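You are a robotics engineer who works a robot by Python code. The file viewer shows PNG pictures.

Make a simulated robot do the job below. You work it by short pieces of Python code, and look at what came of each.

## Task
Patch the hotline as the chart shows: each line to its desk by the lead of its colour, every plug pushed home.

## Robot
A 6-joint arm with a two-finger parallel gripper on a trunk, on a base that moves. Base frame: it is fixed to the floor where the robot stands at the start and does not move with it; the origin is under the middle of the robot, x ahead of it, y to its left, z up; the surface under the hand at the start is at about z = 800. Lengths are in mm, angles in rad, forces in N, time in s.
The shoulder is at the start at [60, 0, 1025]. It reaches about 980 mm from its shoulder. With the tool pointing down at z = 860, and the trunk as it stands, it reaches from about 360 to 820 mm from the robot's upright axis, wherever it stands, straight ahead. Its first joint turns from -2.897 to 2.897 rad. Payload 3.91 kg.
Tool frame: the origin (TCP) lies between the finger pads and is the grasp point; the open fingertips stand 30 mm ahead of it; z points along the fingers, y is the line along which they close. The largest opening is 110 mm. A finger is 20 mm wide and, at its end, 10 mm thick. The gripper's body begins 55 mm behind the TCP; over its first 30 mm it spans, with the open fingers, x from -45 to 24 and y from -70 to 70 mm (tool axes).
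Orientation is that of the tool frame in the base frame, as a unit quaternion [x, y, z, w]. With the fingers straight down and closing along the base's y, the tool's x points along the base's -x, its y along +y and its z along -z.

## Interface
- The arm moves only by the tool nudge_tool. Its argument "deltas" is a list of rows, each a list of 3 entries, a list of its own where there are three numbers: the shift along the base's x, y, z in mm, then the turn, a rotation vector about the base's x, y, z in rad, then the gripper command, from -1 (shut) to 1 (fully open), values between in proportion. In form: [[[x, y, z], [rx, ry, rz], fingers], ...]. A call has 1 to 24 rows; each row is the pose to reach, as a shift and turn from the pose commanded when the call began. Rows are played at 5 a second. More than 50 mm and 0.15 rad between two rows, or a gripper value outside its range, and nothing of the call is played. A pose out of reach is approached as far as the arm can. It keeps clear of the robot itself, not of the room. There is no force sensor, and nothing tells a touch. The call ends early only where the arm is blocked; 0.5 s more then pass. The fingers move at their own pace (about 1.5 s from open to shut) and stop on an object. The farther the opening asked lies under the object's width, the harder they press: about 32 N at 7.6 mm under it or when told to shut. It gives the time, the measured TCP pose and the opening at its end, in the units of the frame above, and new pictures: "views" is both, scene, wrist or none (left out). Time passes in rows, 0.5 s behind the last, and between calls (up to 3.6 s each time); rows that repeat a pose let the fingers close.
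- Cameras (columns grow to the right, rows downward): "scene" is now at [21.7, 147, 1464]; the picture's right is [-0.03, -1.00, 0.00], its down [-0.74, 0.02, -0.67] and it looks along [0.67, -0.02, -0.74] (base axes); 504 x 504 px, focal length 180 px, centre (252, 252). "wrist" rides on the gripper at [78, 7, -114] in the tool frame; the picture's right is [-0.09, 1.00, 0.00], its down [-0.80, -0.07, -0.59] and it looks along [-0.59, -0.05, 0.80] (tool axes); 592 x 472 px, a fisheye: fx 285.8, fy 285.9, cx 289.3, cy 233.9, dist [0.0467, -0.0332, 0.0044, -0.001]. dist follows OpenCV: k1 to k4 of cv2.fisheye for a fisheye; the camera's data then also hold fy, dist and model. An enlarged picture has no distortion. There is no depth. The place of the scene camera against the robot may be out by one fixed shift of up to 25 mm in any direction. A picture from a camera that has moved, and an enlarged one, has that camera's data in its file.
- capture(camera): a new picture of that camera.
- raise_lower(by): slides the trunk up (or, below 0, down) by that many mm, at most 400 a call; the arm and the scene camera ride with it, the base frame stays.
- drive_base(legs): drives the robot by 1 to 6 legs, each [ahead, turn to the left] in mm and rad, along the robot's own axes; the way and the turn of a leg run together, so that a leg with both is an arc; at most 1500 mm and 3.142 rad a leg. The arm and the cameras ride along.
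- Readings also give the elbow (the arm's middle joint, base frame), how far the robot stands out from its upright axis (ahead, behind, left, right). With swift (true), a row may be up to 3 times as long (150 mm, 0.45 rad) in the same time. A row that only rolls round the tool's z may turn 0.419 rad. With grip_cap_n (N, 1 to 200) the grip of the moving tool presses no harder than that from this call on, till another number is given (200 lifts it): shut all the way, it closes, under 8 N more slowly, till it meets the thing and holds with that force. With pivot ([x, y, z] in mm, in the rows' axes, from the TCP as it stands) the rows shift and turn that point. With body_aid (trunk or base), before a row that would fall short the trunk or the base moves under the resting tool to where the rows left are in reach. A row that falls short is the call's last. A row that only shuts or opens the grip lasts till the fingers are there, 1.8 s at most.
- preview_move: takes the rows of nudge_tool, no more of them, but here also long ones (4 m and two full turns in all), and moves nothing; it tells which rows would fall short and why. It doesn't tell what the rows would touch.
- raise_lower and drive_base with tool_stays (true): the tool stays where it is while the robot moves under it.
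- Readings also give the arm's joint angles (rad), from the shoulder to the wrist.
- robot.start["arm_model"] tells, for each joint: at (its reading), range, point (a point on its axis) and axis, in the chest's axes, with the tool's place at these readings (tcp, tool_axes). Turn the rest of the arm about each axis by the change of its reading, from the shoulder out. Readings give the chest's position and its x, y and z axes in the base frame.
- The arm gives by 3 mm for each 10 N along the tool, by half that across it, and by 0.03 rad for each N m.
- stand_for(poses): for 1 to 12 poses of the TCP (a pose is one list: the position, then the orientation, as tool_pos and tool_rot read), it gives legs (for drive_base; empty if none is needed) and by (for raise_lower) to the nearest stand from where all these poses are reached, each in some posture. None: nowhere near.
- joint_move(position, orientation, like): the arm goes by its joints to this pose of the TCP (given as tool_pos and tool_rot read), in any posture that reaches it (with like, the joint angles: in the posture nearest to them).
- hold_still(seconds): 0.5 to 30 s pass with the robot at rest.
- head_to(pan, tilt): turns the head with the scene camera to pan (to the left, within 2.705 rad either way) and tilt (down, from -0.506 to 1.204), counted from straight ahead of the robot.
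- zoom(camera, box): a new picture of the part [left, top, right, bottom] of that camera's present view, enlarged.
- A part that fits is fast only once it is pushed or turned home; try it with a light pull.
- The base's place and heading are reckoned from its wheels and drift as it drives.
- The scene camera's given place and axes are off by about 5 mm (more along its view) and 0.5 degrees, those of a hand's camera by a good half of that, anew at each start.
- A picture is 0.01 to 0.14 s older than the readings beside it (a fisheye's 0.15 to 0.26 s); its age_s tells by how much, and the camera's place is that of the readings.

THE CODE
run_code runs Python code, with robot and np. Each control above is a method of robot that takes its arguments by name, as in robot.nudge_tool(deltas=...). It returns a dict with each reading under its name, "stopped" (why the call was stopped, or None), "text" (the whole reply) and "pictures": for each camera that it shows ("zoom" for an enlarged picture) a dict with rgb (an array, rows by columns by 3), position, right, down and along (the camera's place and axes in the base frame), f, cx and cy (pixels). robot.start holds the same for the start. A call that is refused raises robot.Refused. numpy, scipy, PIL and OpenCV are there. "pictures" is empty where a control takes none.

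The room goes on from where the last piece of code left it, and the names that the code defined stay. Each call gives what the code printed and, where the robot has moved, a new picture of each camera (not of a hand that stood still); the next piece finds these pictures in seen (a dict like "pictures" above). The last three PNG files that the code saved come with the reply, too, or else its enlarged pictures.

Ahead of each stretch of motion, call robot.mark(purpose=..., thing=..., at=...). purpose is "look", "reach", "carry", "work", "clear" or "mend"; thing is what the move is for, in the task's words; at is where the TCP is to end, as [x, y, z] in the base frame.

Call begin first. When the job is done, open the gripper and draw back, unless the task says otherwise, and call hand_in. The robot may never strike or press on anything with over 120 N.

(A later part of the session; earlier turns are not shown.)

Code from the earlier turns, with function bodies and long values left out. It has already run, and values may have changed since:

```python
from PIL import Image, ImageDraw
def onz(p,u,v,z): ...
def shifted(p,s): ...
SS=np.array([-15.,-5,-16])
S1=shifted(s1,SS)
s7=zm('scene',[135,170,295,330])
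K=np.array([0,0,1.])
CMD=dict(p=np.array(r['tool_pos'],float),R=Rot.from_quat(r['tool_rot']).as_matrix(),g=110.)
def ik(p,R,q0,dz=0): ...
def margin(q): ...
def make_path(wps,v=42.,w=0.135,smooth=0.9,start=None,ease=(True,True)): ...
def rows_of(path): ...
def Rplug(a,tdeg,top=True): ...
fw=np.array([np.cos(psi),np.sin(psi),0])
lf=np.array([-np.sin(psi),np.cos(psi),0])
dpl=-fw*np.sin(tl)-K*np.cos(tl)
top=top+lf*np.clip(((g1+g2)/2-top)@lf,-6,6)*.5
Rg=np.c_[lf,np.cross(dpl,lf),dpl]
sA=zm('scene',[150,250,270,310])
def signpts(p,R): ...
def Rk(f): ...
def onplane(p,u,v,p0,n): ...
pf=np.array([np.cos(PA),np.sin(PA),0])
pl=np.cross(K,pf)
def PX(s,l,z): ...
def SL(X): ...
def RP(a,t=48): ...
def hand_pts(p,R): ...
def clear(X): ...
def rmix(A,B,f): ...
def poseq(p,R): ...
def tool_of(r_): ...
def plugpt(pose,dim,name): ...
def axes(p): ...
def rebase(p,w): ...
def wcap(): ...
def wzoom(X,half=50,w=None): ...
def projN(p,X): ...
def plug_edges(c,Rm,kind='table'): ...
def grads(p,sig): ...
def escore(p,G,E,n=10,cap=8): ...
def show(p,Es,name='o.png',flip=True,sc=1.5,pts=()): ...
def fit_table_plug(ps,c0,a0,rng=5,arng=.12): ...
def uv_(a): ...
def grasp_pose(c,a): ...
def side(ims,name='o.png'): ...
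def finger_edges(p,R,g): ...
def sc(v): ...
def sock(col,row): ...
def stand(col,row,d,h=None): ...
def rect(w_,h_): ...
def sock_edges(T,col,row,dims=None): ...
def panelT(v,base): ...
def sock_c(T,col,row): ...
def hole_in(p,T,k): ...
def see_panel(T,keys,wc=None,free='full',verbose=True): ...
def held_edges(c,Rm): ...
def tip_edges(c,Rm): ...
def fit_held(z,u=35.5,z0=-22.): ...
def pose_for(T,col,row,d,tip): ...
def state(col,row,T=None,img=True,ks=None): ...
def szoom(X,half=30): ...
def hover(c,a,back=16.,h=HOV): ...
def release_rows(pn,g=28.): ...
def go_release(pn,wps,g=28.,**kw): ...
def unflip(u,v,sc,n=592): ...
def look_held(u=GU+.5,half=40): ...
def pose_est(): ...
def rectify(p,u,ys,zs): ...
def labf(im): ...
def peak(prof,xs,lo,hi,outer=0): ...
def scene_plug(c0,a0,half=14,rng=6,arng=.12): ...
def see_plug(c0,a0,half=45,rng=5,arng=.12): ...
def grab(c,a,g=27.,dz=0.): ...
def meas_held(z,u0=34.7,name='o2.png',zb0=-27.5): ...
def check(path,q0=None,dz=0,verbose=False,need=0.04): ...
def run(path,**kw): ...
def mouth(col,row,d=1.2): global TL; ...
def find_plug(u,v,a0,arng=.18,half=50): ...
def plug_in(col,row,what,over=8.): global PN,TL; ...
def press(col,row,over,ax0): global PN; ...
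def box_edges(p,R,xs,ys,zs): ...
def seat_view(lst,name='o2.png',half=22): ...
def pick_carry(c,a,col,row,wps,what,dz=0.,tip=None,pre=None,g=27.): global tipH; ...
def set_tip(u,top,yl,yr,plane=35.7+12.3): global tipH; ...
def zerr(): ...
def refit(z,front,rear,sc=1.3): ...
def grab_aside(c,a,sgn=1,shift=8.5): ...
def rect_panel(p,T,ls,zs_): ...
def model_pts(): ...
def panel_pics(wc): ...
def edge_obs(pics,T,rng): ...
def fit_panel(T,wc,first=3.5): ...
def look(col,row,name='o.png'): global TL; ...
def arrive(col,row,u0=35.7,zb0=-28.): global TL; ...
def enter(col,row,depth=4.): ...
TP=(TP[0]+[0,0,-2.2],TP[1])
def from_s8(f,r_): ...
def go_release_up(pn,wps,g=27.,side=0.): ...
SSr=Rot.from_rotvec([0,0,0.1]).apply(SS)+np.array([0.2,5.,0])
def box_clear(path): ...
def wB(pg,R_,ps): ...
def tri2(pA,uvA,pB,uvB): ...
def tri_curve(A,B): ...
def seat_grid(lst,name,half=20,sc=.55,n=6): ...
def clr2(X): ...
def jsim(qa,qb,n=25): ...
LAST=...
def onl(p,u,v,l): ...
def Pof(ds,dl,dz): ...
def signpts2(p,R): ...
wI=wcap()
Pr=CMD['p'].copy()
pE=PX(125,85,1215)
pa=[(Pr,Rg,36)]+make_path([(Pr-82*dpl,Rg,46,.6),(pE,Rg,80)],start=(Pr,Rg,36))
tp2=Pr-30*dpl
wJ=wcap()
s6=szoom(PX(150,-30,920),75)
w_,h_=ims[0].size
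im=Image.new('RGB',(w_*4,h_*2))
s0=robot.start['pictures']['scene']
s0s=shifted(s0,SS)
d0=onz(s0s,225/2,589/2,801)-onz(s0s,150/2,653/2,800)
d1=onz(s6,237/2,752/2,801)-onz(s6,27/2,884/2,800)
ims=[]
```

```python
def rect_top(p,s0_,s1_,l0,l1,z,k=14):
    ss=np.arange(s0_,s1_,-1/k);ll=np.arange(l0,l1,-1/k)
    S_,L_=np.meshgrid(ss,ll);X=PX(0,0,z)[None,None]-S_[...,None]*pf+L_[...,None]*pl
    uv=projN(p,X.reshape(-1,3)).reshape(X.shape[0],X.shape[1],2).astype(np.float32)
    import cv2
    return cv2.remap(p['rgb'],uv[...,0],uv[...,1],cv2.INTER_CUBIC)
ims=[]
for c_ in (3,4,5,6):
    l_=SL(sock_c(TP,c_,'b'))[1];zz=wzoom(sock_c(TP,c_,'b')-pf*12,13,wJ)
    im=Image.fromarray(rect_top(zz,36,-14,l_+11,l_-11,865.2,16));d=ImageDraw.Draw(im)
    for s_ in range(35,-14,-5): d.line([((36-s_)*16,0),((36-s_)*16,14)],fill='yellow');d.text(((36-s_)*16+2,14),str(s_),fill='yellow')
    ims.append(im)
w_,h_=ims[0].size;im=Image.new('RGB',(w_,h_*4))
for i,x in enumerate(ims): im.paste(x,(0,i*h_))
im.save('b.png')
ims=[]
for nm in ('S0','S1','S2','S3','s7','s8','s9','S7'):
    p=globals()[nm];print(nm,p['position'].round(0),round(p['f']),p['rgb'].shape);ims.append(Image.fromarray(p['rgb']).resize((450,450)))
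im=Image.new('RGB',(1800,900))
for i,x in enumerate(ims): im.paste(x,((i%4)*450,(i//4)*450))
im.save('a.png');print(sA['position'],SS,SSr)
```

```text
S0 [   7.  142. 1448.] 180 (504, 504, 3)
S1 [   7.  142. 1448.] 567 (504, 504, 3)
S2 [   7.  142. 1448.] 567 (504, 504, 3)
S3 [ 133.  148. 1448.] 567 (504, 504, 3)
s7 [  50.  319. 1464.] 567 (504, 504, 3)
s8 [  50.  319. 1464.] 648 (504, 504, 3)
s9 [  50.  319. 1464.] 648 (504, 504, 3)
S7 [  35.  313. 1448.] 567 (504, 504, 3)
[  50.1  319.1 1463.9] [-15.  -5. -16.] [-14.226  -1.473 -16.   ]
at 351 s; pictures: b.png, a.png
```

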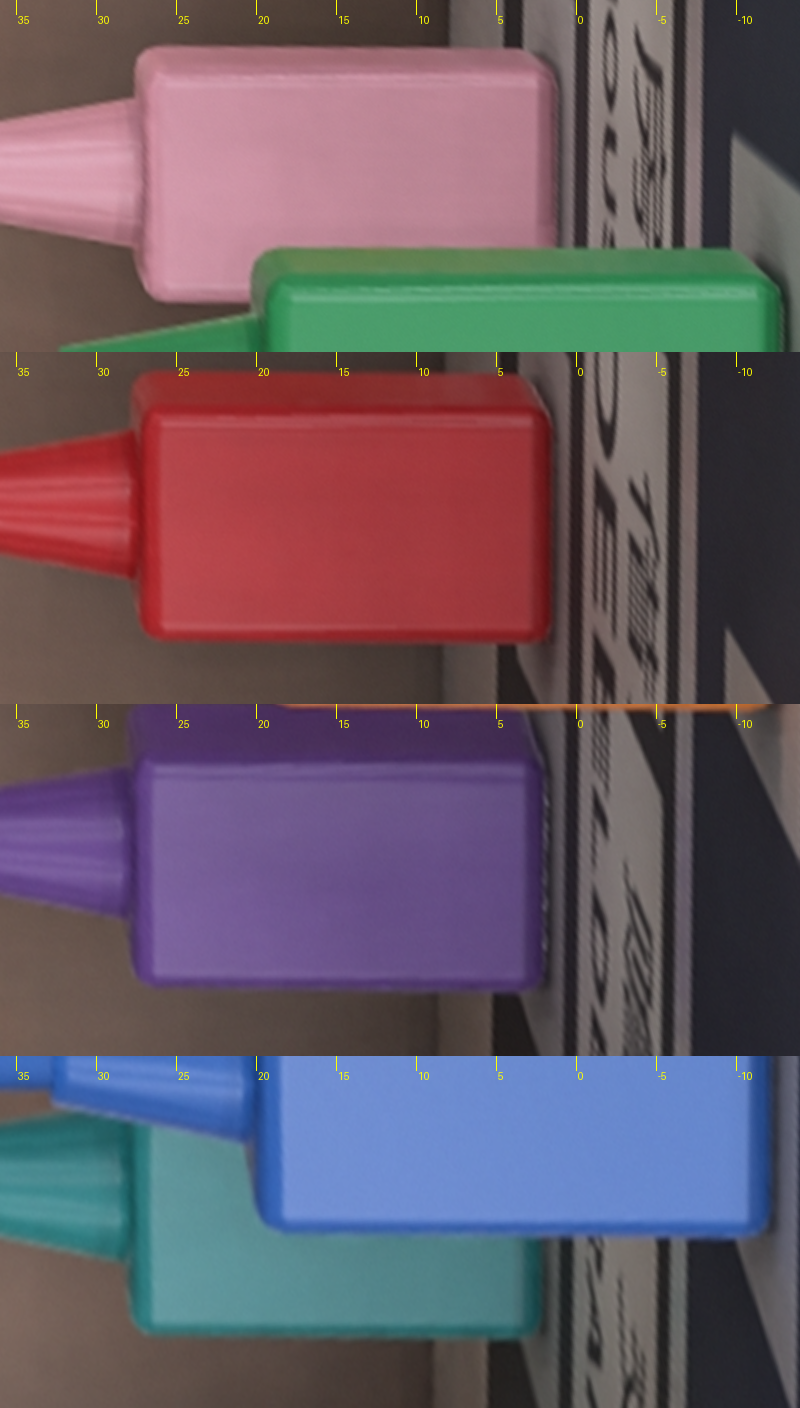

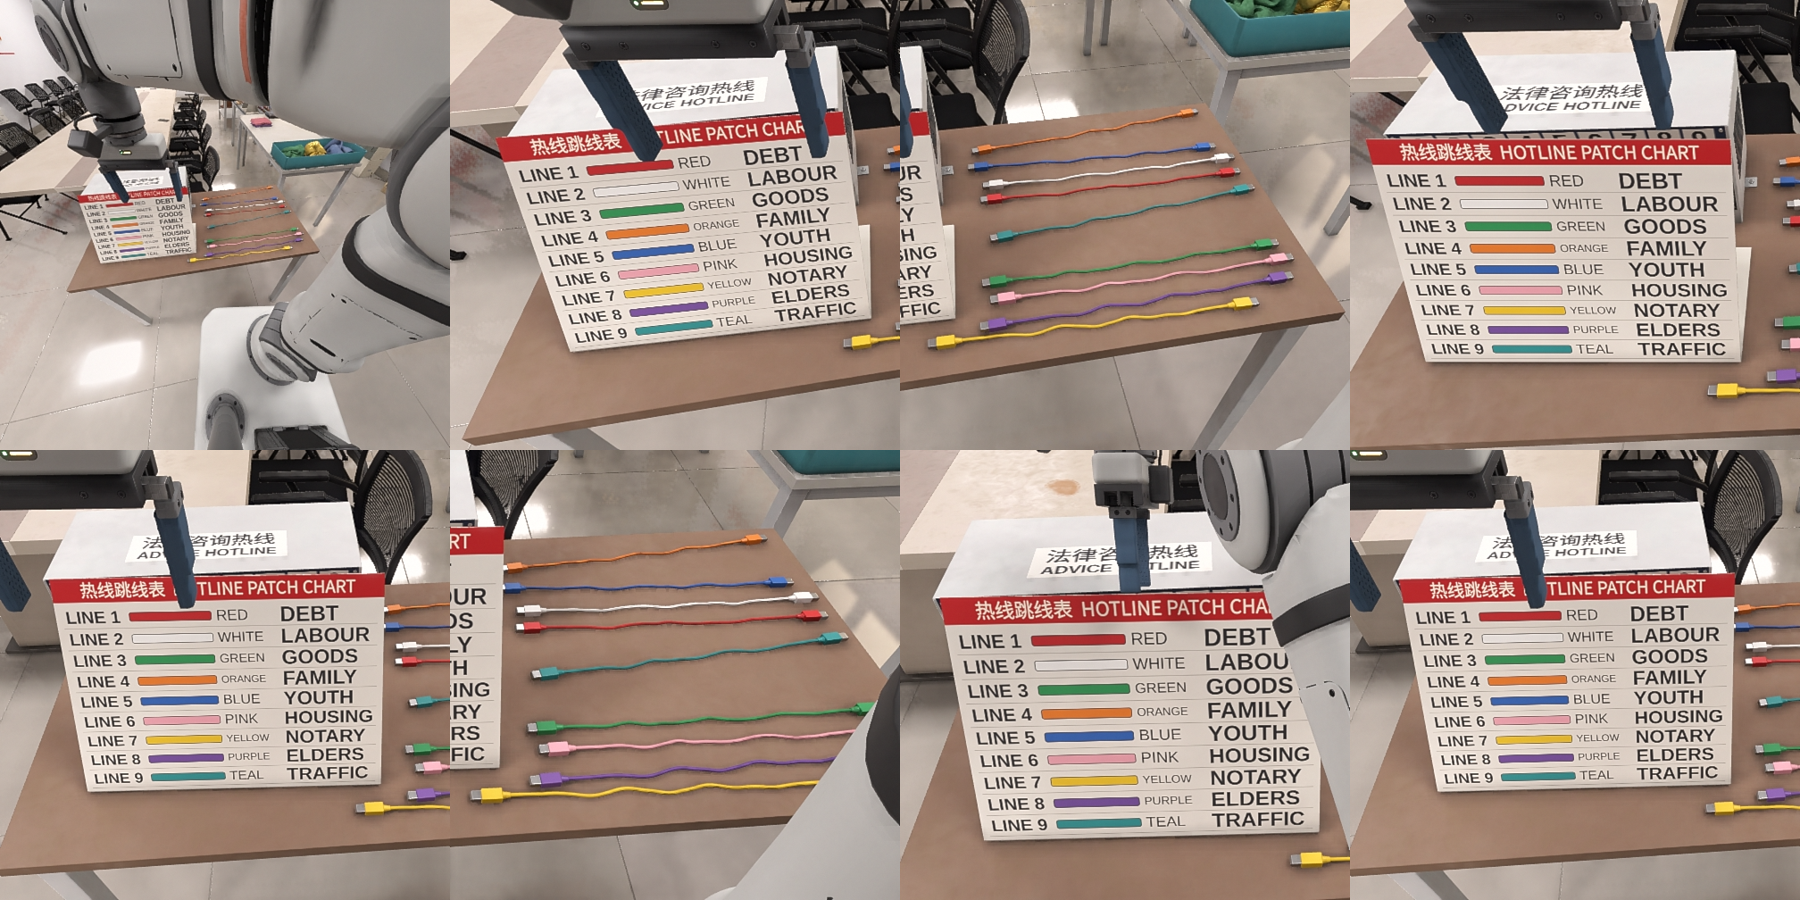

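```python
def crop(p,u,v,h=22,k=9):
    im=Image.fromarray(p['rgb']).crop((u-h,v-h,u+h,v+h)).resize((2*h*k,2*h*k),Image.BICUBIC);d=ImageDraw.Draw(im)
    for i in range(-h+2,h,5):
        d.line([((i+h+.5)*k,0),((i+h+.5)*k,8)],fill='yellow');d.text(((i+h+.5)*k-8,9),str(u+i),fill='yellow')
        d.line([(0,(i+h+.5)*k),(8,(i+h+.5)*k)],fill='yellow');d.text((9,(i+h+.5)*k-5),str(v+i),fill='yellow')
    return im
k_=504/450
A=[crop(S1,int(120*k_),int(351*k_)),crop(S1,22,int(440*k_)-12),crop(s7,int(88*k_),int(341*k_)),crop(s7,int(47*k_),int(126*k_))]
B=[crop(s6,118,376),crop(s6,22,442),crop(s6,85,162),crop(S1,int(47*k_),int(138*k_))]
im=Image.new('RGB',(396*4,396*2))
for i,x in enumerate(A+B): im.paste(x,((i%4)*396,(i//4)*396))
im.save('a.png')
```

```text
at 351 s; pictures: a.png
```

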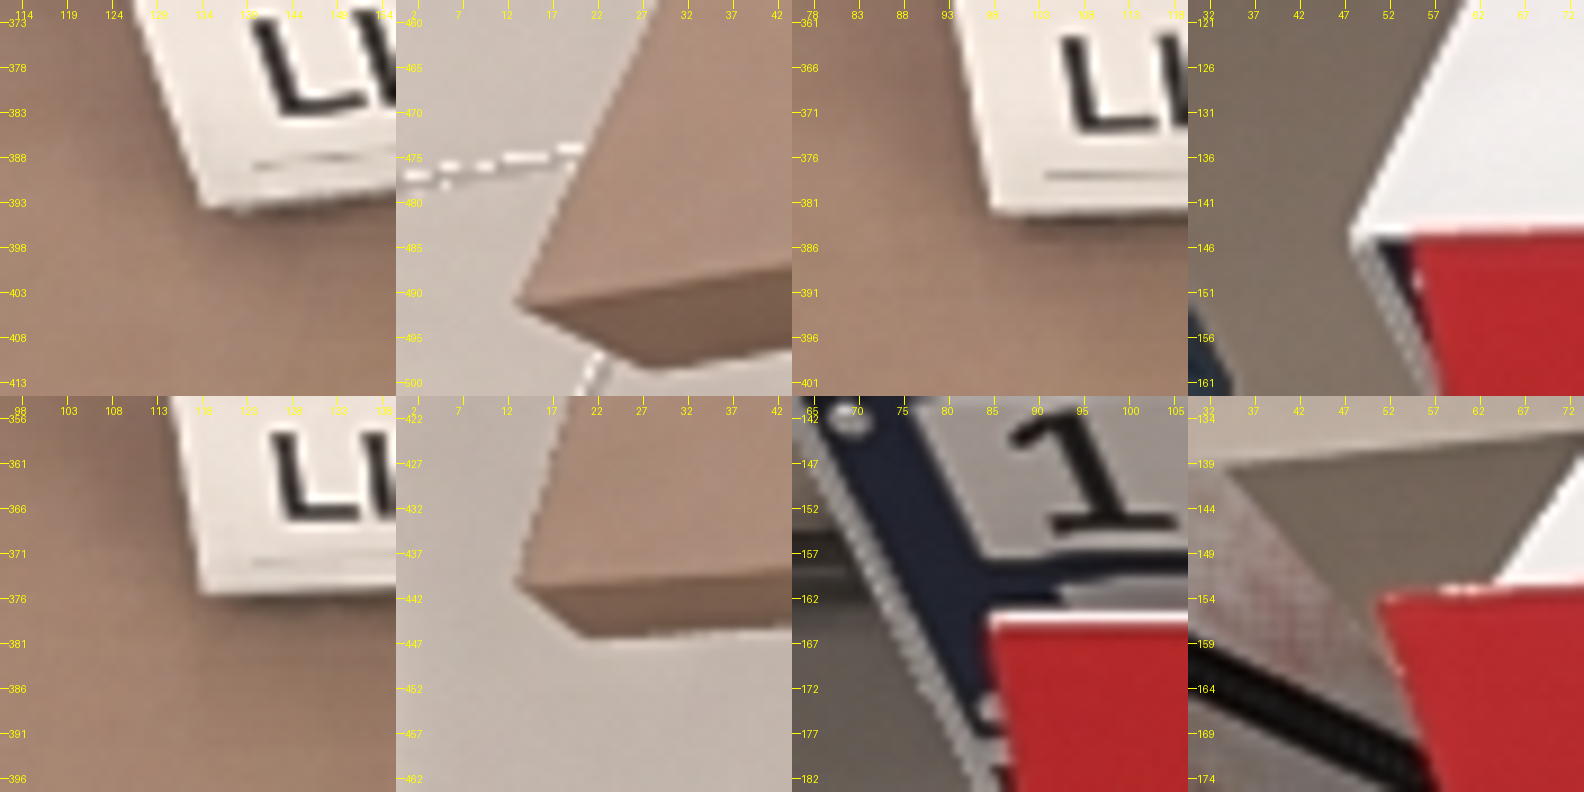

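```python
zb=802
b0=onz(S1,133.6,393.8,zb);t0=onz(S1,12.6,491.4,800);e0=onz(S1,450*k_-1,377*k_,800)
b1=onz(s6,117.6,375.5,zb);t1=onz(s6,12.8,440.6,800);e1=onz(s6,860/2,822/2,800)
def tab(b,t,e):
    x=(e-t)/np.linalg.norm(e-t);y=np.cross(K,x);return np.array([(b-t)@x,(b-t)@y]),np.arctan2(x[1],x[0])
A0,h0=tab(b0,t0,e0);A1,h1=tab(b1,t1,e1);print(A0.round(1),A1.round(1),round(h0,3),round(h1,3),'shift',(A1-A0).round(1),np.linalg.norm(A1-A0).round(1))
b7=onz(shifted(s7,SSr),97.8,382.3,zb);print('parked frame',SL(b7).round(1),SL(b1).round(1),np.linalg.norm(b7-b1).round(1))
```

```text
[ 91.6 108.1] [117.   76.4] -1.45 -1.431 shift [ 25.3 -31.8] 40.6
parked frame [226.8 187.5 802. ] [255.2 166.5 802. ] 35.3
at 351 s; pictures: none, as the robot has not moved
```

```python
Wi=wI[1];E=[]
for k in [(7,'t'),(8,'t'),(9,'t'),(8,'b'),(9,'b'),(7,'b'),(6,'b'),(6,'t')]: E.append((plug_edges(sock_c(TP,*k),TP[1])[:7],'red'))
im=show(Wi,E,None,False,6);im.crop((420*6,130*6,560*6,320*6)).save('b.png')
robot.hold_still(seconds=2)
s6b=szoom(PX(150,-30,920),75)
side([crop(s6,118,376),crop(s6b,118,376),crop(s6,85,162),crop(s6b,85,162)],'a.png')
```

```text
at 353 s; pictures: scene, wrist, b.png, a.png
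```

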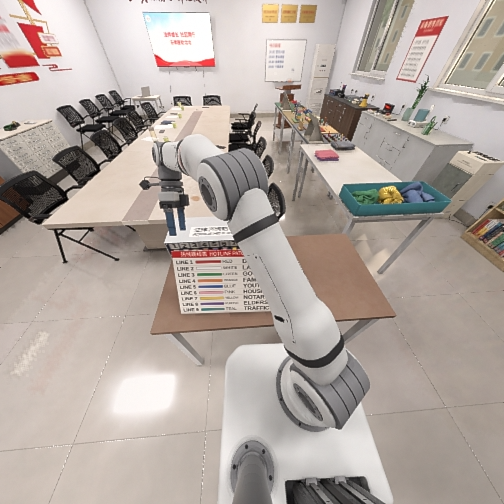

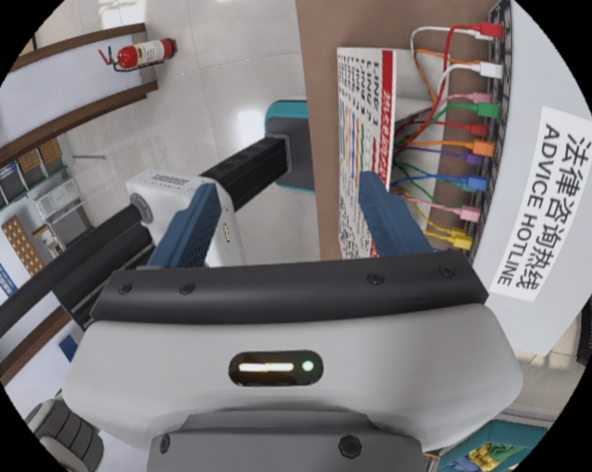

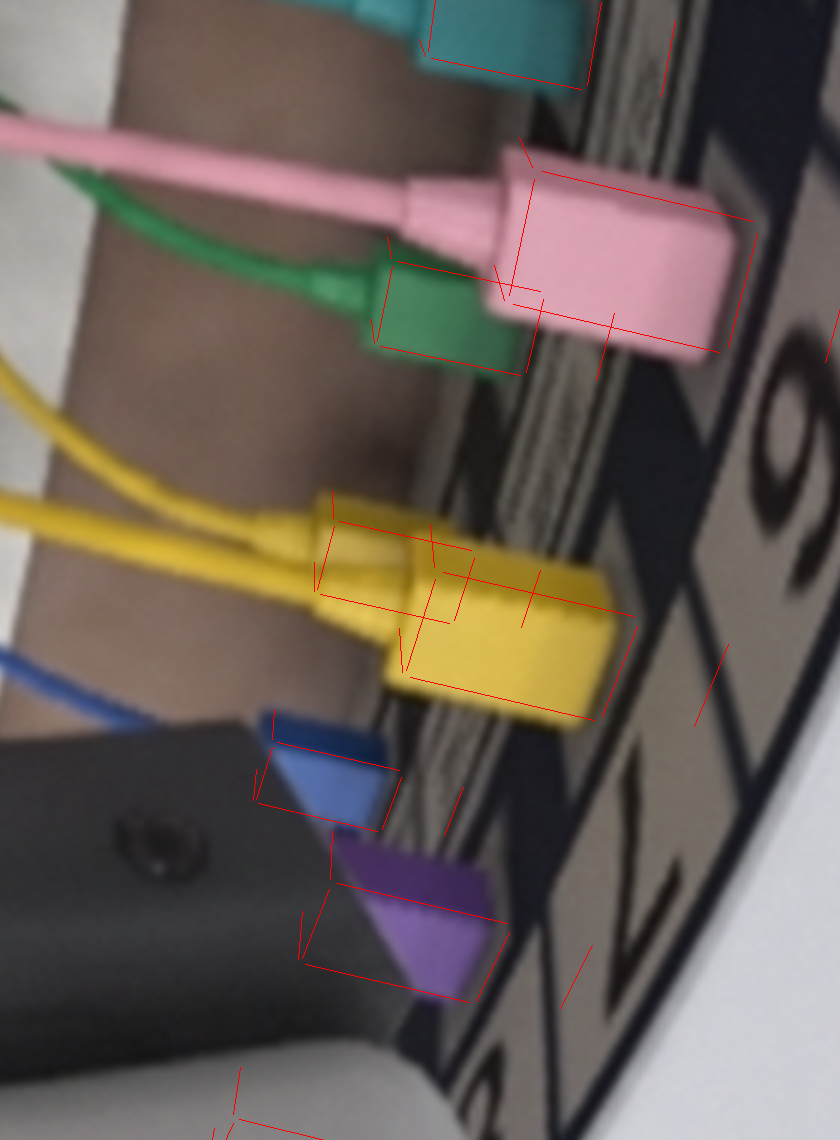

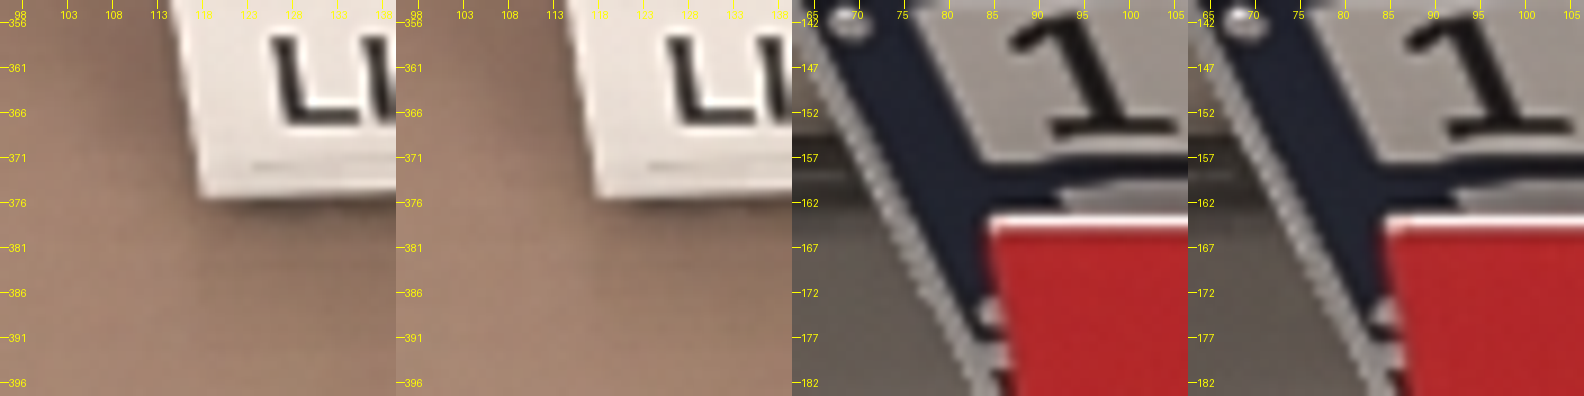

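Request:
hand_in()

```text
Handed in.
```

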